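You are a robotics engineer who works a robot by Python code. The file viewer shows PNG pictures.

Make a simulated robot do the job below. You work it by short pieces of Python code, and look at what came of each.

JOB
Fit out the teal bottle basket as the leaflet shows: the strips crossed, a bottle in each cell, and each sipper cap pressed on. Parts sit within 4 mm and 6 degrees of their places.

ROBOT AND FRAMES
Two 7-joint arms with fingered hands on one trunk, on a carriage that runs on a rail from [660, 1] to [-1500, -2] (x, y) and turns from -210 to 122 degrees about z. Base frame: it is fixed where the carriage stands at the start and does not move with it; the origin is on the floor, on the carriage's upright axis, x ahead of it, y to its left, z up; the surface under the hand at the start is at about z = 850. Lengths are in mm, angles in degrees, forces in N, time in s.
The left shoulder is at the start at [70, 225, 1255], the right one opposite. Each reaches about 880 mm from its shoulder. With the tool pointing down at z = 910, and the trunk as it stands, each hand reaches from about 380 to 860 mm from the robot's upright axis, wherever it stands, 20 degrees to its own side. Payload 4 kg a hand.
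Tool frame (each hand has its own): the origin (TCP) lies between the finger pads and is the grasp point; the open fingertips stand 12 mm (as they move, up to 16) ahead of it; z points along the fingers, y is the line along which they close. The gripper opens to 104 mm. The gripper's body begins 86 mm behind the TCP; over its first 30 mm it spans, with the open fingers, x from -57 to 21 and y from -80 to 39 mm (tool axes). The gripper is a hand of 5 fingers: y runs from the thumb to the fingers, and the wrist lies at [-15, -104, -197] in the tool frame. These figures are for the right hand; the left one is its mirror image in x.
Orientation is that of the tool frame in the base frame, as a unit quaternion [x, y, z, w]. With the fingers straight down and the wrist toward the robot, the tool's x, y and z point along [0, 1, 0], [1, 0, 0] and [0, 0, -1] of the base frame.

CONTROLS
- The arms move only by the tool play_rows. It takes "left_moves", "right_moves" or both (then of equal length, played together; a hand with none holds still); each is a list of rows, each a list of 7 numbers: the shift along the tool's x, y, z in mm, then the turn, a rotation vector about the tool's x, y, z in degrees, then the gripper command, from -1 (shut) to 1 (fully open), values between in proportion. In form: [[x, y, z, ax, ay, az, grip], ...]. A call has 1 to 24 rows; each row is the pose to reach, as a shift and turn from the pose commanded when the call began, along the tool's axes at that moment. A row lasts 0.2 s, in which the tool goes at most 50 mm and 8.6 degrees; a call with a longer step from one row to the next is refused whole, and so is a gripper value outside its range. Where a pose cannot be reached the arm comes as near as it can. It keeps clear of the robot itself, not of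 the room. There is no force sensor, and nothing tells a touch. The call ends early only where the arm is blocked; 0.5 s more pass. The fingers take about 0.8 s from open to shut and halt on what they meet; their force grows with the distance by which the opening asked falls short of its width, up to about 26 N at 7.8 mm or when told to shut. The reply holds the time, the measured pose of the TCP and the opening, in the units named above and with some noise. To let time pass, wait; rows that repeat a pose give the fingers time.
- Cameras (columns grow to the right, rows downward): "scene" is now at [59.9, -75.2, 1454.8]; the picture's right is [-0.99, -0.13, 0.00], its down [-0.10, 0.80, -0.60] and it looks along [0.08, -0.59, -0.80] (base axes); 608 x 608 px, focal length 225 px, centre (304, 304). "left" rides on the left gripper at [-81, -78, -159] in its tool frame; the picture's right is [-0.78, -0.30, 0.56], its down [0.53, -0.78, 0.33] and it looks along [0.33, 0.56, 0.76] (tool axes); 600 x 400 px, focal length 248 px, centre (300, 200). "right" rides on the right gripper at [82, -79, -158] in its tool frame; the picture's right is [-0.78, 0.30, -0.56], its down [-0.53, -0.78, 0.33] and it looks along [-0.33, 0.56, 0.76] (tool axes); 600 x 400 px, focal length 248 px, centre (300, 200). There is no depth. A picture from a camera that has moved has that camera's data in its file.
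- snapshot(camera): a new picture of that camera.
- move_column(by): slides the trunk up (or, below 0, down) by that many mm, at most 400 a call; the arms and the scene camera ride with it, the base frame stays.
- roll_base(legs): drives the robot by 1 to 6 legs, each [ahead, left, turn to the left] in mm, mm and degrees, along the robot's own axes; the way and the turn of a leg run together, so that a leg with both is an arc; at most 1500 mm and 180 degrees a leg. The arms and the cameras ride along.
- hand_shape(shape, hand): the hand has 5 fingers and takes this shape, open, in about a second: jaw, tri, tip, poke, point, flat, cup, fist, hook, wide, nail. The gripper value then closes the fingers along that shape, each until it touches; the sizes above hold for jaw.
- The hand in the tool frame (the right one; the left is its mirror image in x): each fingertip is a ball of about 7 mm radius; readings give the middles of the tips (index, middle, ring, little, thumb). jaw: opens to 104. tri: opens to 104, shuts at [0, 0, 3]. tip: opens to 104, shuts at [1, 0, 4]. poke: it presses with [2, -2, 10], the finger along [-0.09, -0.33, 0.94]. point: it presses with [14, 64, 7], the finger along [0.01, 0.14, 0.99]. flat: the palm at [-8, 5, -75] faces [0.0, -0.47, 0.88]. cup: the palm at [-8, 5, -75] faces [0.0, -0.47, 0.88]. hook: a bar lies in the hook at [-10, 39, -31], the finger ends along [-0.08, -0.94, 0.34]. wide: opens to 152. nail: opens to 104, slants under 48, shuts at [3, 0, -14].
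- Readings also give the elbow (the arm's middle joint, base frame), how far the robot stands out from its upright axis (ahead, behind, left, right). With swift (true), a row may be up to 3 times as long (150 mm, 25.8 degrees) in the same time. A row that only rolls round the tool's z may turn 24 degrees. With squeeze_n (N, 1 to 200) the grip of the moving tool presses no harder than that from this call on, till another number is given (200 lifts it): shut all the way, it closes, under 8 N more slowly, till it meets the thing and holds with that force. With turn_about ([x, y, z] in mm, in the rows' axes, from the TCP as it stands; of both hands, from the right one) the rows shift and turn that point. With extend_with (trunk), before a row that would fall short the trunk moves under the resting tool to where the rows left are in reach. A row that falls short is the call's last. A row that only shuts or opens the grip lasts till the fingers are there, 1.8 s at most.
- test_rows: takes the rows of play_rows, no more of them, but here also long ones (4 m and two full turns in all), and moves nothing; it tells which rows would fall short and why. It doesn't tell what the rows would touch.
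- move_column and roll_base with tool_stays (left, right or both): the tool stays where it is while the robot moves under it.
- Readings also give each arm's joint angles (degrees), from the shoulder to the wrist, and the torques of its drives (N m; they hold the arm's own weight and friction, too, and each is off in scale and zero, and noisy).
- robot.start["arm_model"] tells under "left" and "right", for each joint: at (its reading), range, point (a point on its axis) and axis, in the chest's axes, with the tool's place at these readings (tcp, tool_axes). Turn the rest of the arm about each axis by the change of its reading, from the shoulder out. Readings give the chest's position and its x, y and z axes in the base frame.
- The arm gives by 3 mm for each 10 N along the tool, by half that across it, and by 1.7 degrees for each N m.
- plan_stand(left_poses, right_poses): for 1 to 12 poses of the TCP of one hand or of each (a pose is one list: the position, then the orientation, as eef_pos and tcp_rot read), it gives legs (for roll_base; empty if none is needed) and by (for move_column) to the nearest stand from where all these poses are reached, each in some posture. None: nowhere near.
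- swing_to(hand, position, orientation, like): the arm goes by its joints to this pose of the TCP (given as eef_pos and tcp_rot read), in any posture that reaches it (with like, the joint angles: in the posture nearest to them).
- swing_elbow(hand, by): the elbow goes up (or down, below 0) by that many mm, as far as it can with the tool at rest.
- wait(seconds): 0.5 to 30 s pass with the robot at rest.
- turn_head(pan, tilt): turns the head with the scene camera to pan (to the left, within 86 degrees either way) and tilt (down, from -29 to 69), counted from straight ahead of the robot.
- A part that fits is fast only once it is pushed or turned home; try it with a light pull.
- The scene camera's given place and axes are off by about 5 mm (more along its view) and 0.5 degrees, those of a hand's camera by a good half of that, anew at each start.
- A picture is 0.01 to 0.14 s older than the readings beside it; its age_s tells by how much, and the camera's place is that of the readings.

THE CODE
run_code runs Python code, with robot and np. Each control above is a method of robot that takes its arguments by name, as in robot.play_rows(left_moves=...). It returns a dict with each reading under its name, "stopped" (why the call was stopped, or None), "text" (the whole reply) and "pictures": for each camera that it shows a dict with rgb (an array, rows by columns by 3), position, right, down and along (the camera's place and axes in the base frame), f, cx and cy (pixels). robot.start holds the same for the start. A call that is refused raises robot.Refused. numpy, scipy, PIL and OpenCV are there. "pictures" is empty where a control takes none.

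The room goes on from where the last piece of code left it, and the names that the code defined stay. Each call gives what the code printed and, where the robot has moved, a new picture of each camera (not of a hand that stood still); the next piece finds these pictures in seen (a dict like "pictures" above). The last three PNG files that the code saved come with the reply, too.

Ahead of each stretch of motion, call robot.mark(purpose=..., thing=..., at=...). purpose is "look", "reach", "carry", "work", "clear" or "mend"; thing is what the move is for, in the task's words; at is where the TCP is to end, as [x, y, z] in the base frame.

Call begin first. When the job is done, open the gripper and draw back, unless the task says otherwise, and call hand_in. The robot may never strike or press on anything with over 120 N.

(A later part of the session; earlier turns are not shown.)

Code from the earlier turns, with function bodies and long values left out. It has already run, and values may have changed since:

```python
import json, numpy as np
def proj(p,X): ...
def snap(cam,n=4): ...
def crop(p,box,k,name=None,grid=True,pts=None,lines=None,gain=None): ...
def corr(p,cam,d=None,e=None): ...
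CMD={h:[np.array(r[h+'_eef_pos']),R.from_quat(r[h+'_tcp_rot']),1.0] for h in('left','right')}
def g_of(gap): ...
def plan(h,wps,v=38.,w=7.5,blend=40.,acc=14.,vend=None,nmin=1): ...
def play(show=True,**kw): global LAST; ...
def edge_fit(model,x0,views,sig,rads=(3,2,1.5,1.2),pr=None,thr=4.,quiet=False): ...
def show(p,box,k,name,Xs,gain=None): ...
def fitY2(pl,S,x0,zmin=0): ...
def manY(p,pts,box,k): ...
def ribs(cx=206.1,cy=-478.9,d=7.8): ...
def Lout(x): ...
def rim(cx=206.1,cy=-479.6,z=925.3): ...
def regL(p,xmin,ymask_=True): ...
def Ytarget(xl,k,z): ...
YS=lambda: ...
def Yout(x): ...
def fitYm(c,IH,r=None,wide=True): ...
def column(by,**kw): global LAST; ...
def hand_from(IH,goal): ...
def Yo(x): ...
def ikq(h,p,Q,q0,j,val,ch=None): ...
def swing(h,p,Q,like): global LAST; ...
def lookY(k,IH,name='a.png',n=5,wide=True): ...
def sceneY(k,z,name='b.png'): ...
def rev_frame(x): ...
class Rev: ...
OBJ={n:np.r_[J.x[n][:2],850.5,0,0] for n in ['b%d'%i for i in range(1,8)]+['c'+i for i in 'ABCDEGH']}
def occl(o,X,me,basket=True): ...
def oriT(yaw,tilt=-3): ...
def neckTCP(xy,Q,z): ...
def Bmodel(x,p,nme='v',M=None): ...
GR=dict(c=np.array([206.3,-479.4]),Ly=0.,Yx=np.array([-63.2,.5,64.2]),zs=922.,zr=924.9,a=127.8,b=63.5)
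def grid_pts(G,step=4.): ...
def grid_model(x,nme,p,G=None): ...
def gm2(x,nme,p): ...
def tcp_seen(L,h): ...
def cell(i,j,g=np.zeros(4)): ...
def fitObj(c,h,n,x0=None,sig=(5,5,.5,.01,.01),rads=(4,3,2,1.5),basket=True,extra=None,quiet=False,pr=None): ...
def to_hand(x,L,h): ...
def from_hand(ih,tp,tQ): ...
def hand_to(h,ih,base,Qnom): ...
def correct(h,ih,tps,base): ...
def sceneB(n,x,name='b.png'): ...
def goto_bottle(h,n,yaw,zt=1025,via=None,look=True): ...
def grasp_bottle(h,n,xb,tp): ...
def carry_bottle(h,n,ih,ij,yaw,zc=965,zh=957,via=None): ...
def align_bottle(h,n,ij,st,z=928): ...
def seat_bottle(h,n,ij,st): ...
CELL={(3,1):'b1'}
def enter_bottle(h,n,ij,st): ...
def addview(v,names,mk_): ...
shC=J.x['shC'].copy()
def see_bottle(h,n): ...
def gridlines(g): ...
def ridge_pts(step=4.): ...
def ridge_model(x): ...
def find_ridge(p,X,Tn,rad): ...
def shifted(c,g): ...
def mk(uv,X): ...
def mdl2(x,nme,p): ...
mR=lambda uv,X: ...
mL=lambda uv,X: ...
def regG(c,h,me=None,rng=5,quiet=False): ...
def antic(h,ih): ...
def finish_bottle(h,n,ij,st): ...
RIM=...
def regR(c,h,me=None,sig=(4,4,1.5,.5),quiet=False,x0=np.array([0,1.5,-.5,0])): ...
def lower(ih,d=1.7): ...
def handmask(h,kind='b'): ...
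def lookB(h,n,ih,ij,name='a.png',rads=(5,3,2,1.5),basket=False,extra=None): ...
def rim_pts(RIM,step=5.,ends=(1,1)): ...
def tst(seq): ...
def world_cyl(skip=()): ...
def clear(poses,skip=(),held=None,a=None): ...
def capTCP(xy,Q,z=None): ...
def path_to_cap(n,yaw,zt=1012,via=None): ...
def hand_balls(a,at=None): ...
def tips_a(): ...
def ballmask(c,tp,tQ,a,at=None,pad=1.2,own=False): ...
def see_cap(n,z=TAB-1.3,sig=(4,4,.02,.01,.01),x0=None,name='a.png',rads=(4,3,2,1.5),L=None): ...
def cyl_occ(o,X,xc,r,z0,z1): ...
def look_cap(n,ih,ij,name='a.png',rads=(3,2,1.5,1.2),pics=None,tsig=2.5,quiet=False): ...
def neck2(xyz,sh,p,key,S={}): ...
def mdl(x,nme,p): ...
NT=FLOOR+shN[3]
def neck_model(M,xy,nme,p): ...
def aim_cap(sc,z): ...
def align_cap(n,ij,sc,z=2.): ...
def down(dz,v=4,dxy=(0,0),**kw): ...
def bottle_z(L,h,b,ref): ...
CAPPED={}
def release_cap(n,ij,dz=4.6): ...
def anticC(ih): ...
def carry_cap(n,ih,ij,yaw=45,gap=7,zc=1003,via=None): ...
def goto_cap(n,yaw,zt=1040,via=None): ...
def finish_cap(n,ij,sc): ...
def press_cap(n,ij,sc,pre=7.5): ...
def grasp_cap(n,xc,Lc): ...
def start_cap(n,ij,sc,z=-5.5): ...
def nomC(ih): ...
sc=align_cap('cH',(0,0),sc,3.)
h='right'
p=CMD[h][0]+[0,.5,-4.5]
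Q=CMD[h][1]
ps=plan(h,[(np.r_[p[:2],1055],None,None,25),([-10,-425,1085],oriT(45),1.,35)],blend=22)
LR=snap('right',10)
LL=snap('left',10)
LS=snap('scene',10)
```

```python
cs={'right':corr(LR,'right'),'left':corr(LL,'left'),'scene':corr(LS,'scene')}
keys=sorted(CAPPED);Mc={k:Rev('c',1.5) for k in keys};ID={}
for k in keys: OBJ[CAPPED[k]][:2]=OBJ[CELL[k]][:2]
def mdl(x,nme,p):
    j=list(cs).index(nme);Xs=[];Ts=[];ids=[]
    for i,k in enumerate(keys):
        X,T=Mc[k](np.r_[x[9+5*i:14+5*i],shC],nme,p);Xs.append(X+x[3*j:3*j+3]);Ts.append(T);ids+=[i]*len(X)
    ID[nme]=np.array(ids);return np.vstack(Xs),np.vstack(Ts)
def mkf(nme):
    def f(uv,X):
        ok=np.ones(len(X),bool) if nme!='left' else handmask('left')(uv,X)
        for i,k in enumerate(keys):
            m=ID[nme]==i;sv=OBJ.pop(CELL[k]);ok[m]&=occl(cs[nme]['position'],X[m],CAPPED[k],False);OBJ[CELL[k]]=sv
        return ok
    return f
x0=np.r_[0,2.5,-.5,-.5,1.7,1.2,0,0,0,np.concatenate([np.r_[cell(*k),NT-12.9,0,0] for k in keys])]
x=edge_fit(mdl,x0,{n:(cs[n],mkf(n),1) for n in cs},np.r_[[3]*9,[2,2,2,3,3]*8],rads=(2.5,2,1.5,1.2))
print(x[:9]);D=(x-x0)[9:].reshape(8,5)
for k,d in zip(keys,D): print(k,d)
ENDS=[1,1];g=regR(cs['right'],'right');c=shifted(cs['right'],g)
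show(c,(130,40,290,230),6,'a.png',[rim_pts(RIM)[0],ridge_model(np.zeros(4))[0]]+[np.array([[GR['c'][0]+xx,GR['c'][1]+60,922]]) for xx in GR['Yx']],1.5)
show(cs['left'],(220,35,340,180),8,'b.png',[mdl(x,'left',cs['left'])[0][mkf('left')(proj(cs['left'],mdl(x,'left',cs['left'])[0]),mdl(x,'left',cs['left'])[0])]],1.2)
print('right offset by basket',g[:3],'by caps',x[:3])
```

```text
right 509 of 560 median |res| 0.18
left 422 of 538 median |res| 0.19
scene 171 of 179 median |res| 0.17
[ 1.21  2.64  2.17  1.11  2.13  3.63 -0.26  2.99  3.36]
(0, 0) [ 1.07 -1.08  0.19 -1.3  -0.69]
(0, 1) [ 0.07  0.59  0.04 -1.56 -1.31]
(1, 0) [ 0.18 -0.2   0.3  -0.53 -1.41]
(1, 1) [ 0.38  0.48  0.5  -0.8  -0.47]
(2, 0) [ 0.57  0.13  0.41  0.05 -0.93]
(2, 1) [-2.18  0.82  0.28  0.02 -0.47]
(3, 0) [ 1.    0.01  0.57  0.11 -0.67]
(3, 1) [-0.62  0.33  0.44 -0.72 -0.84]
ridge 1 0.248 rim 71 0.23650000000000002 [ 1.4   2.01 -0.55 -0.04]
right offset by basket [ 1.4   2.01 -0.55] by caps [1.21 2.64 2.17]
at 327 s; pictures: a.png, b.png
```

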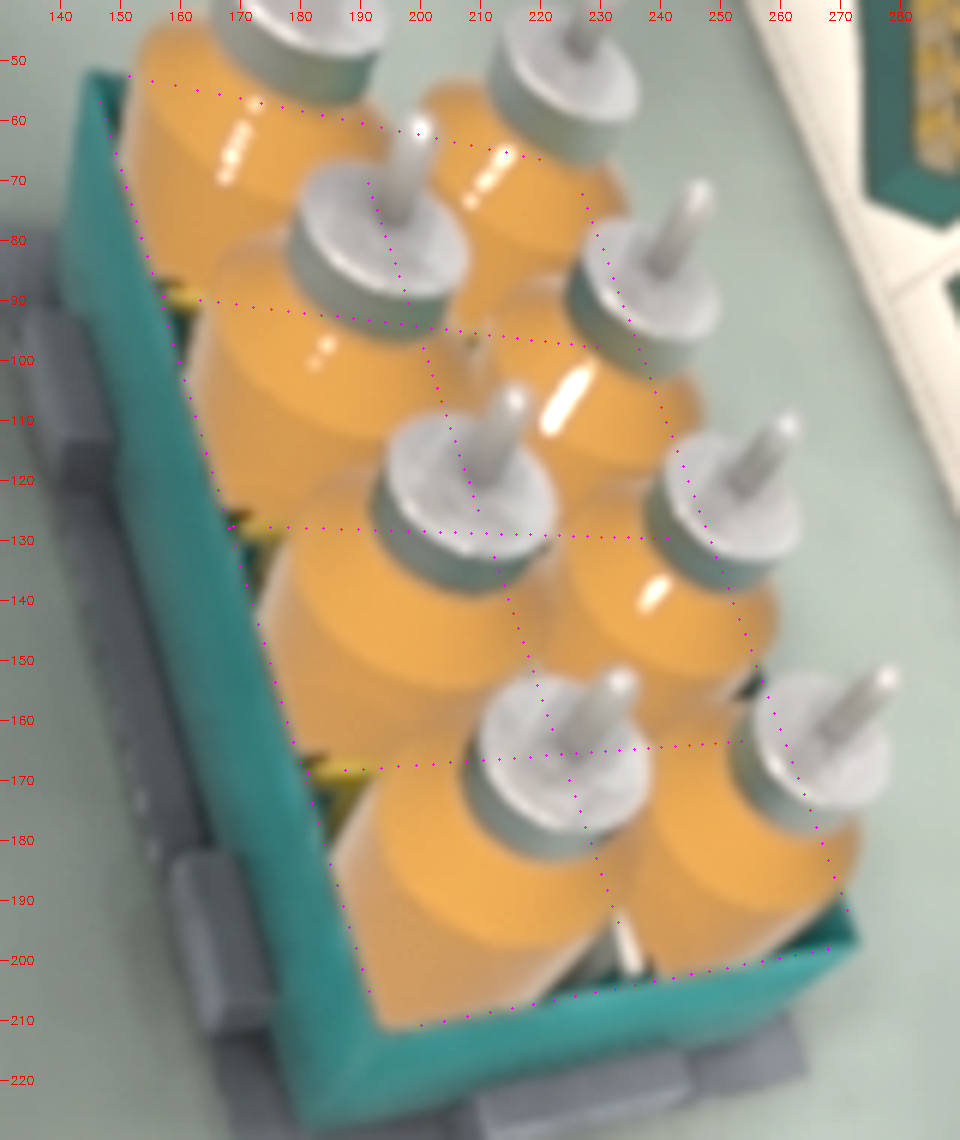

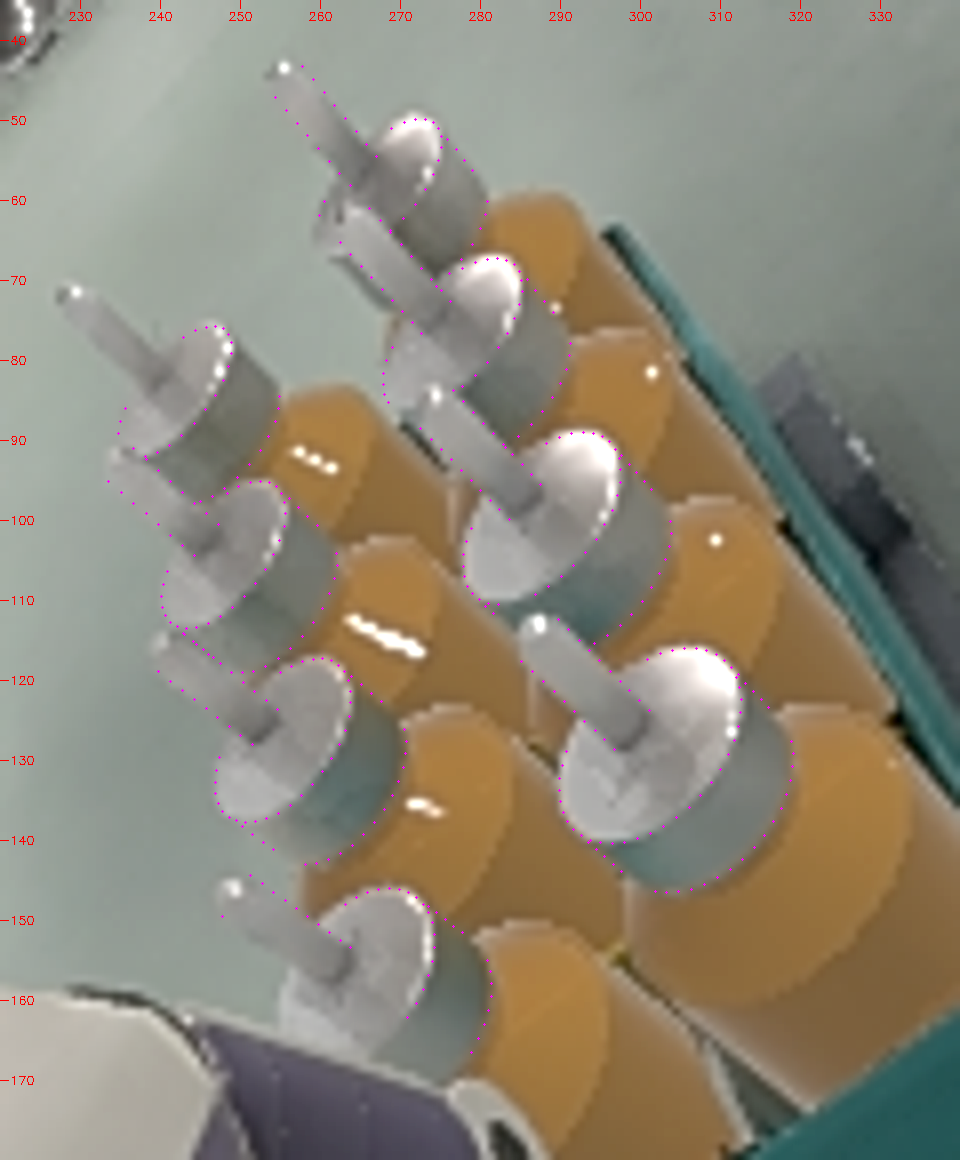

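Request:
hand_in()

```text
Handed in.
```

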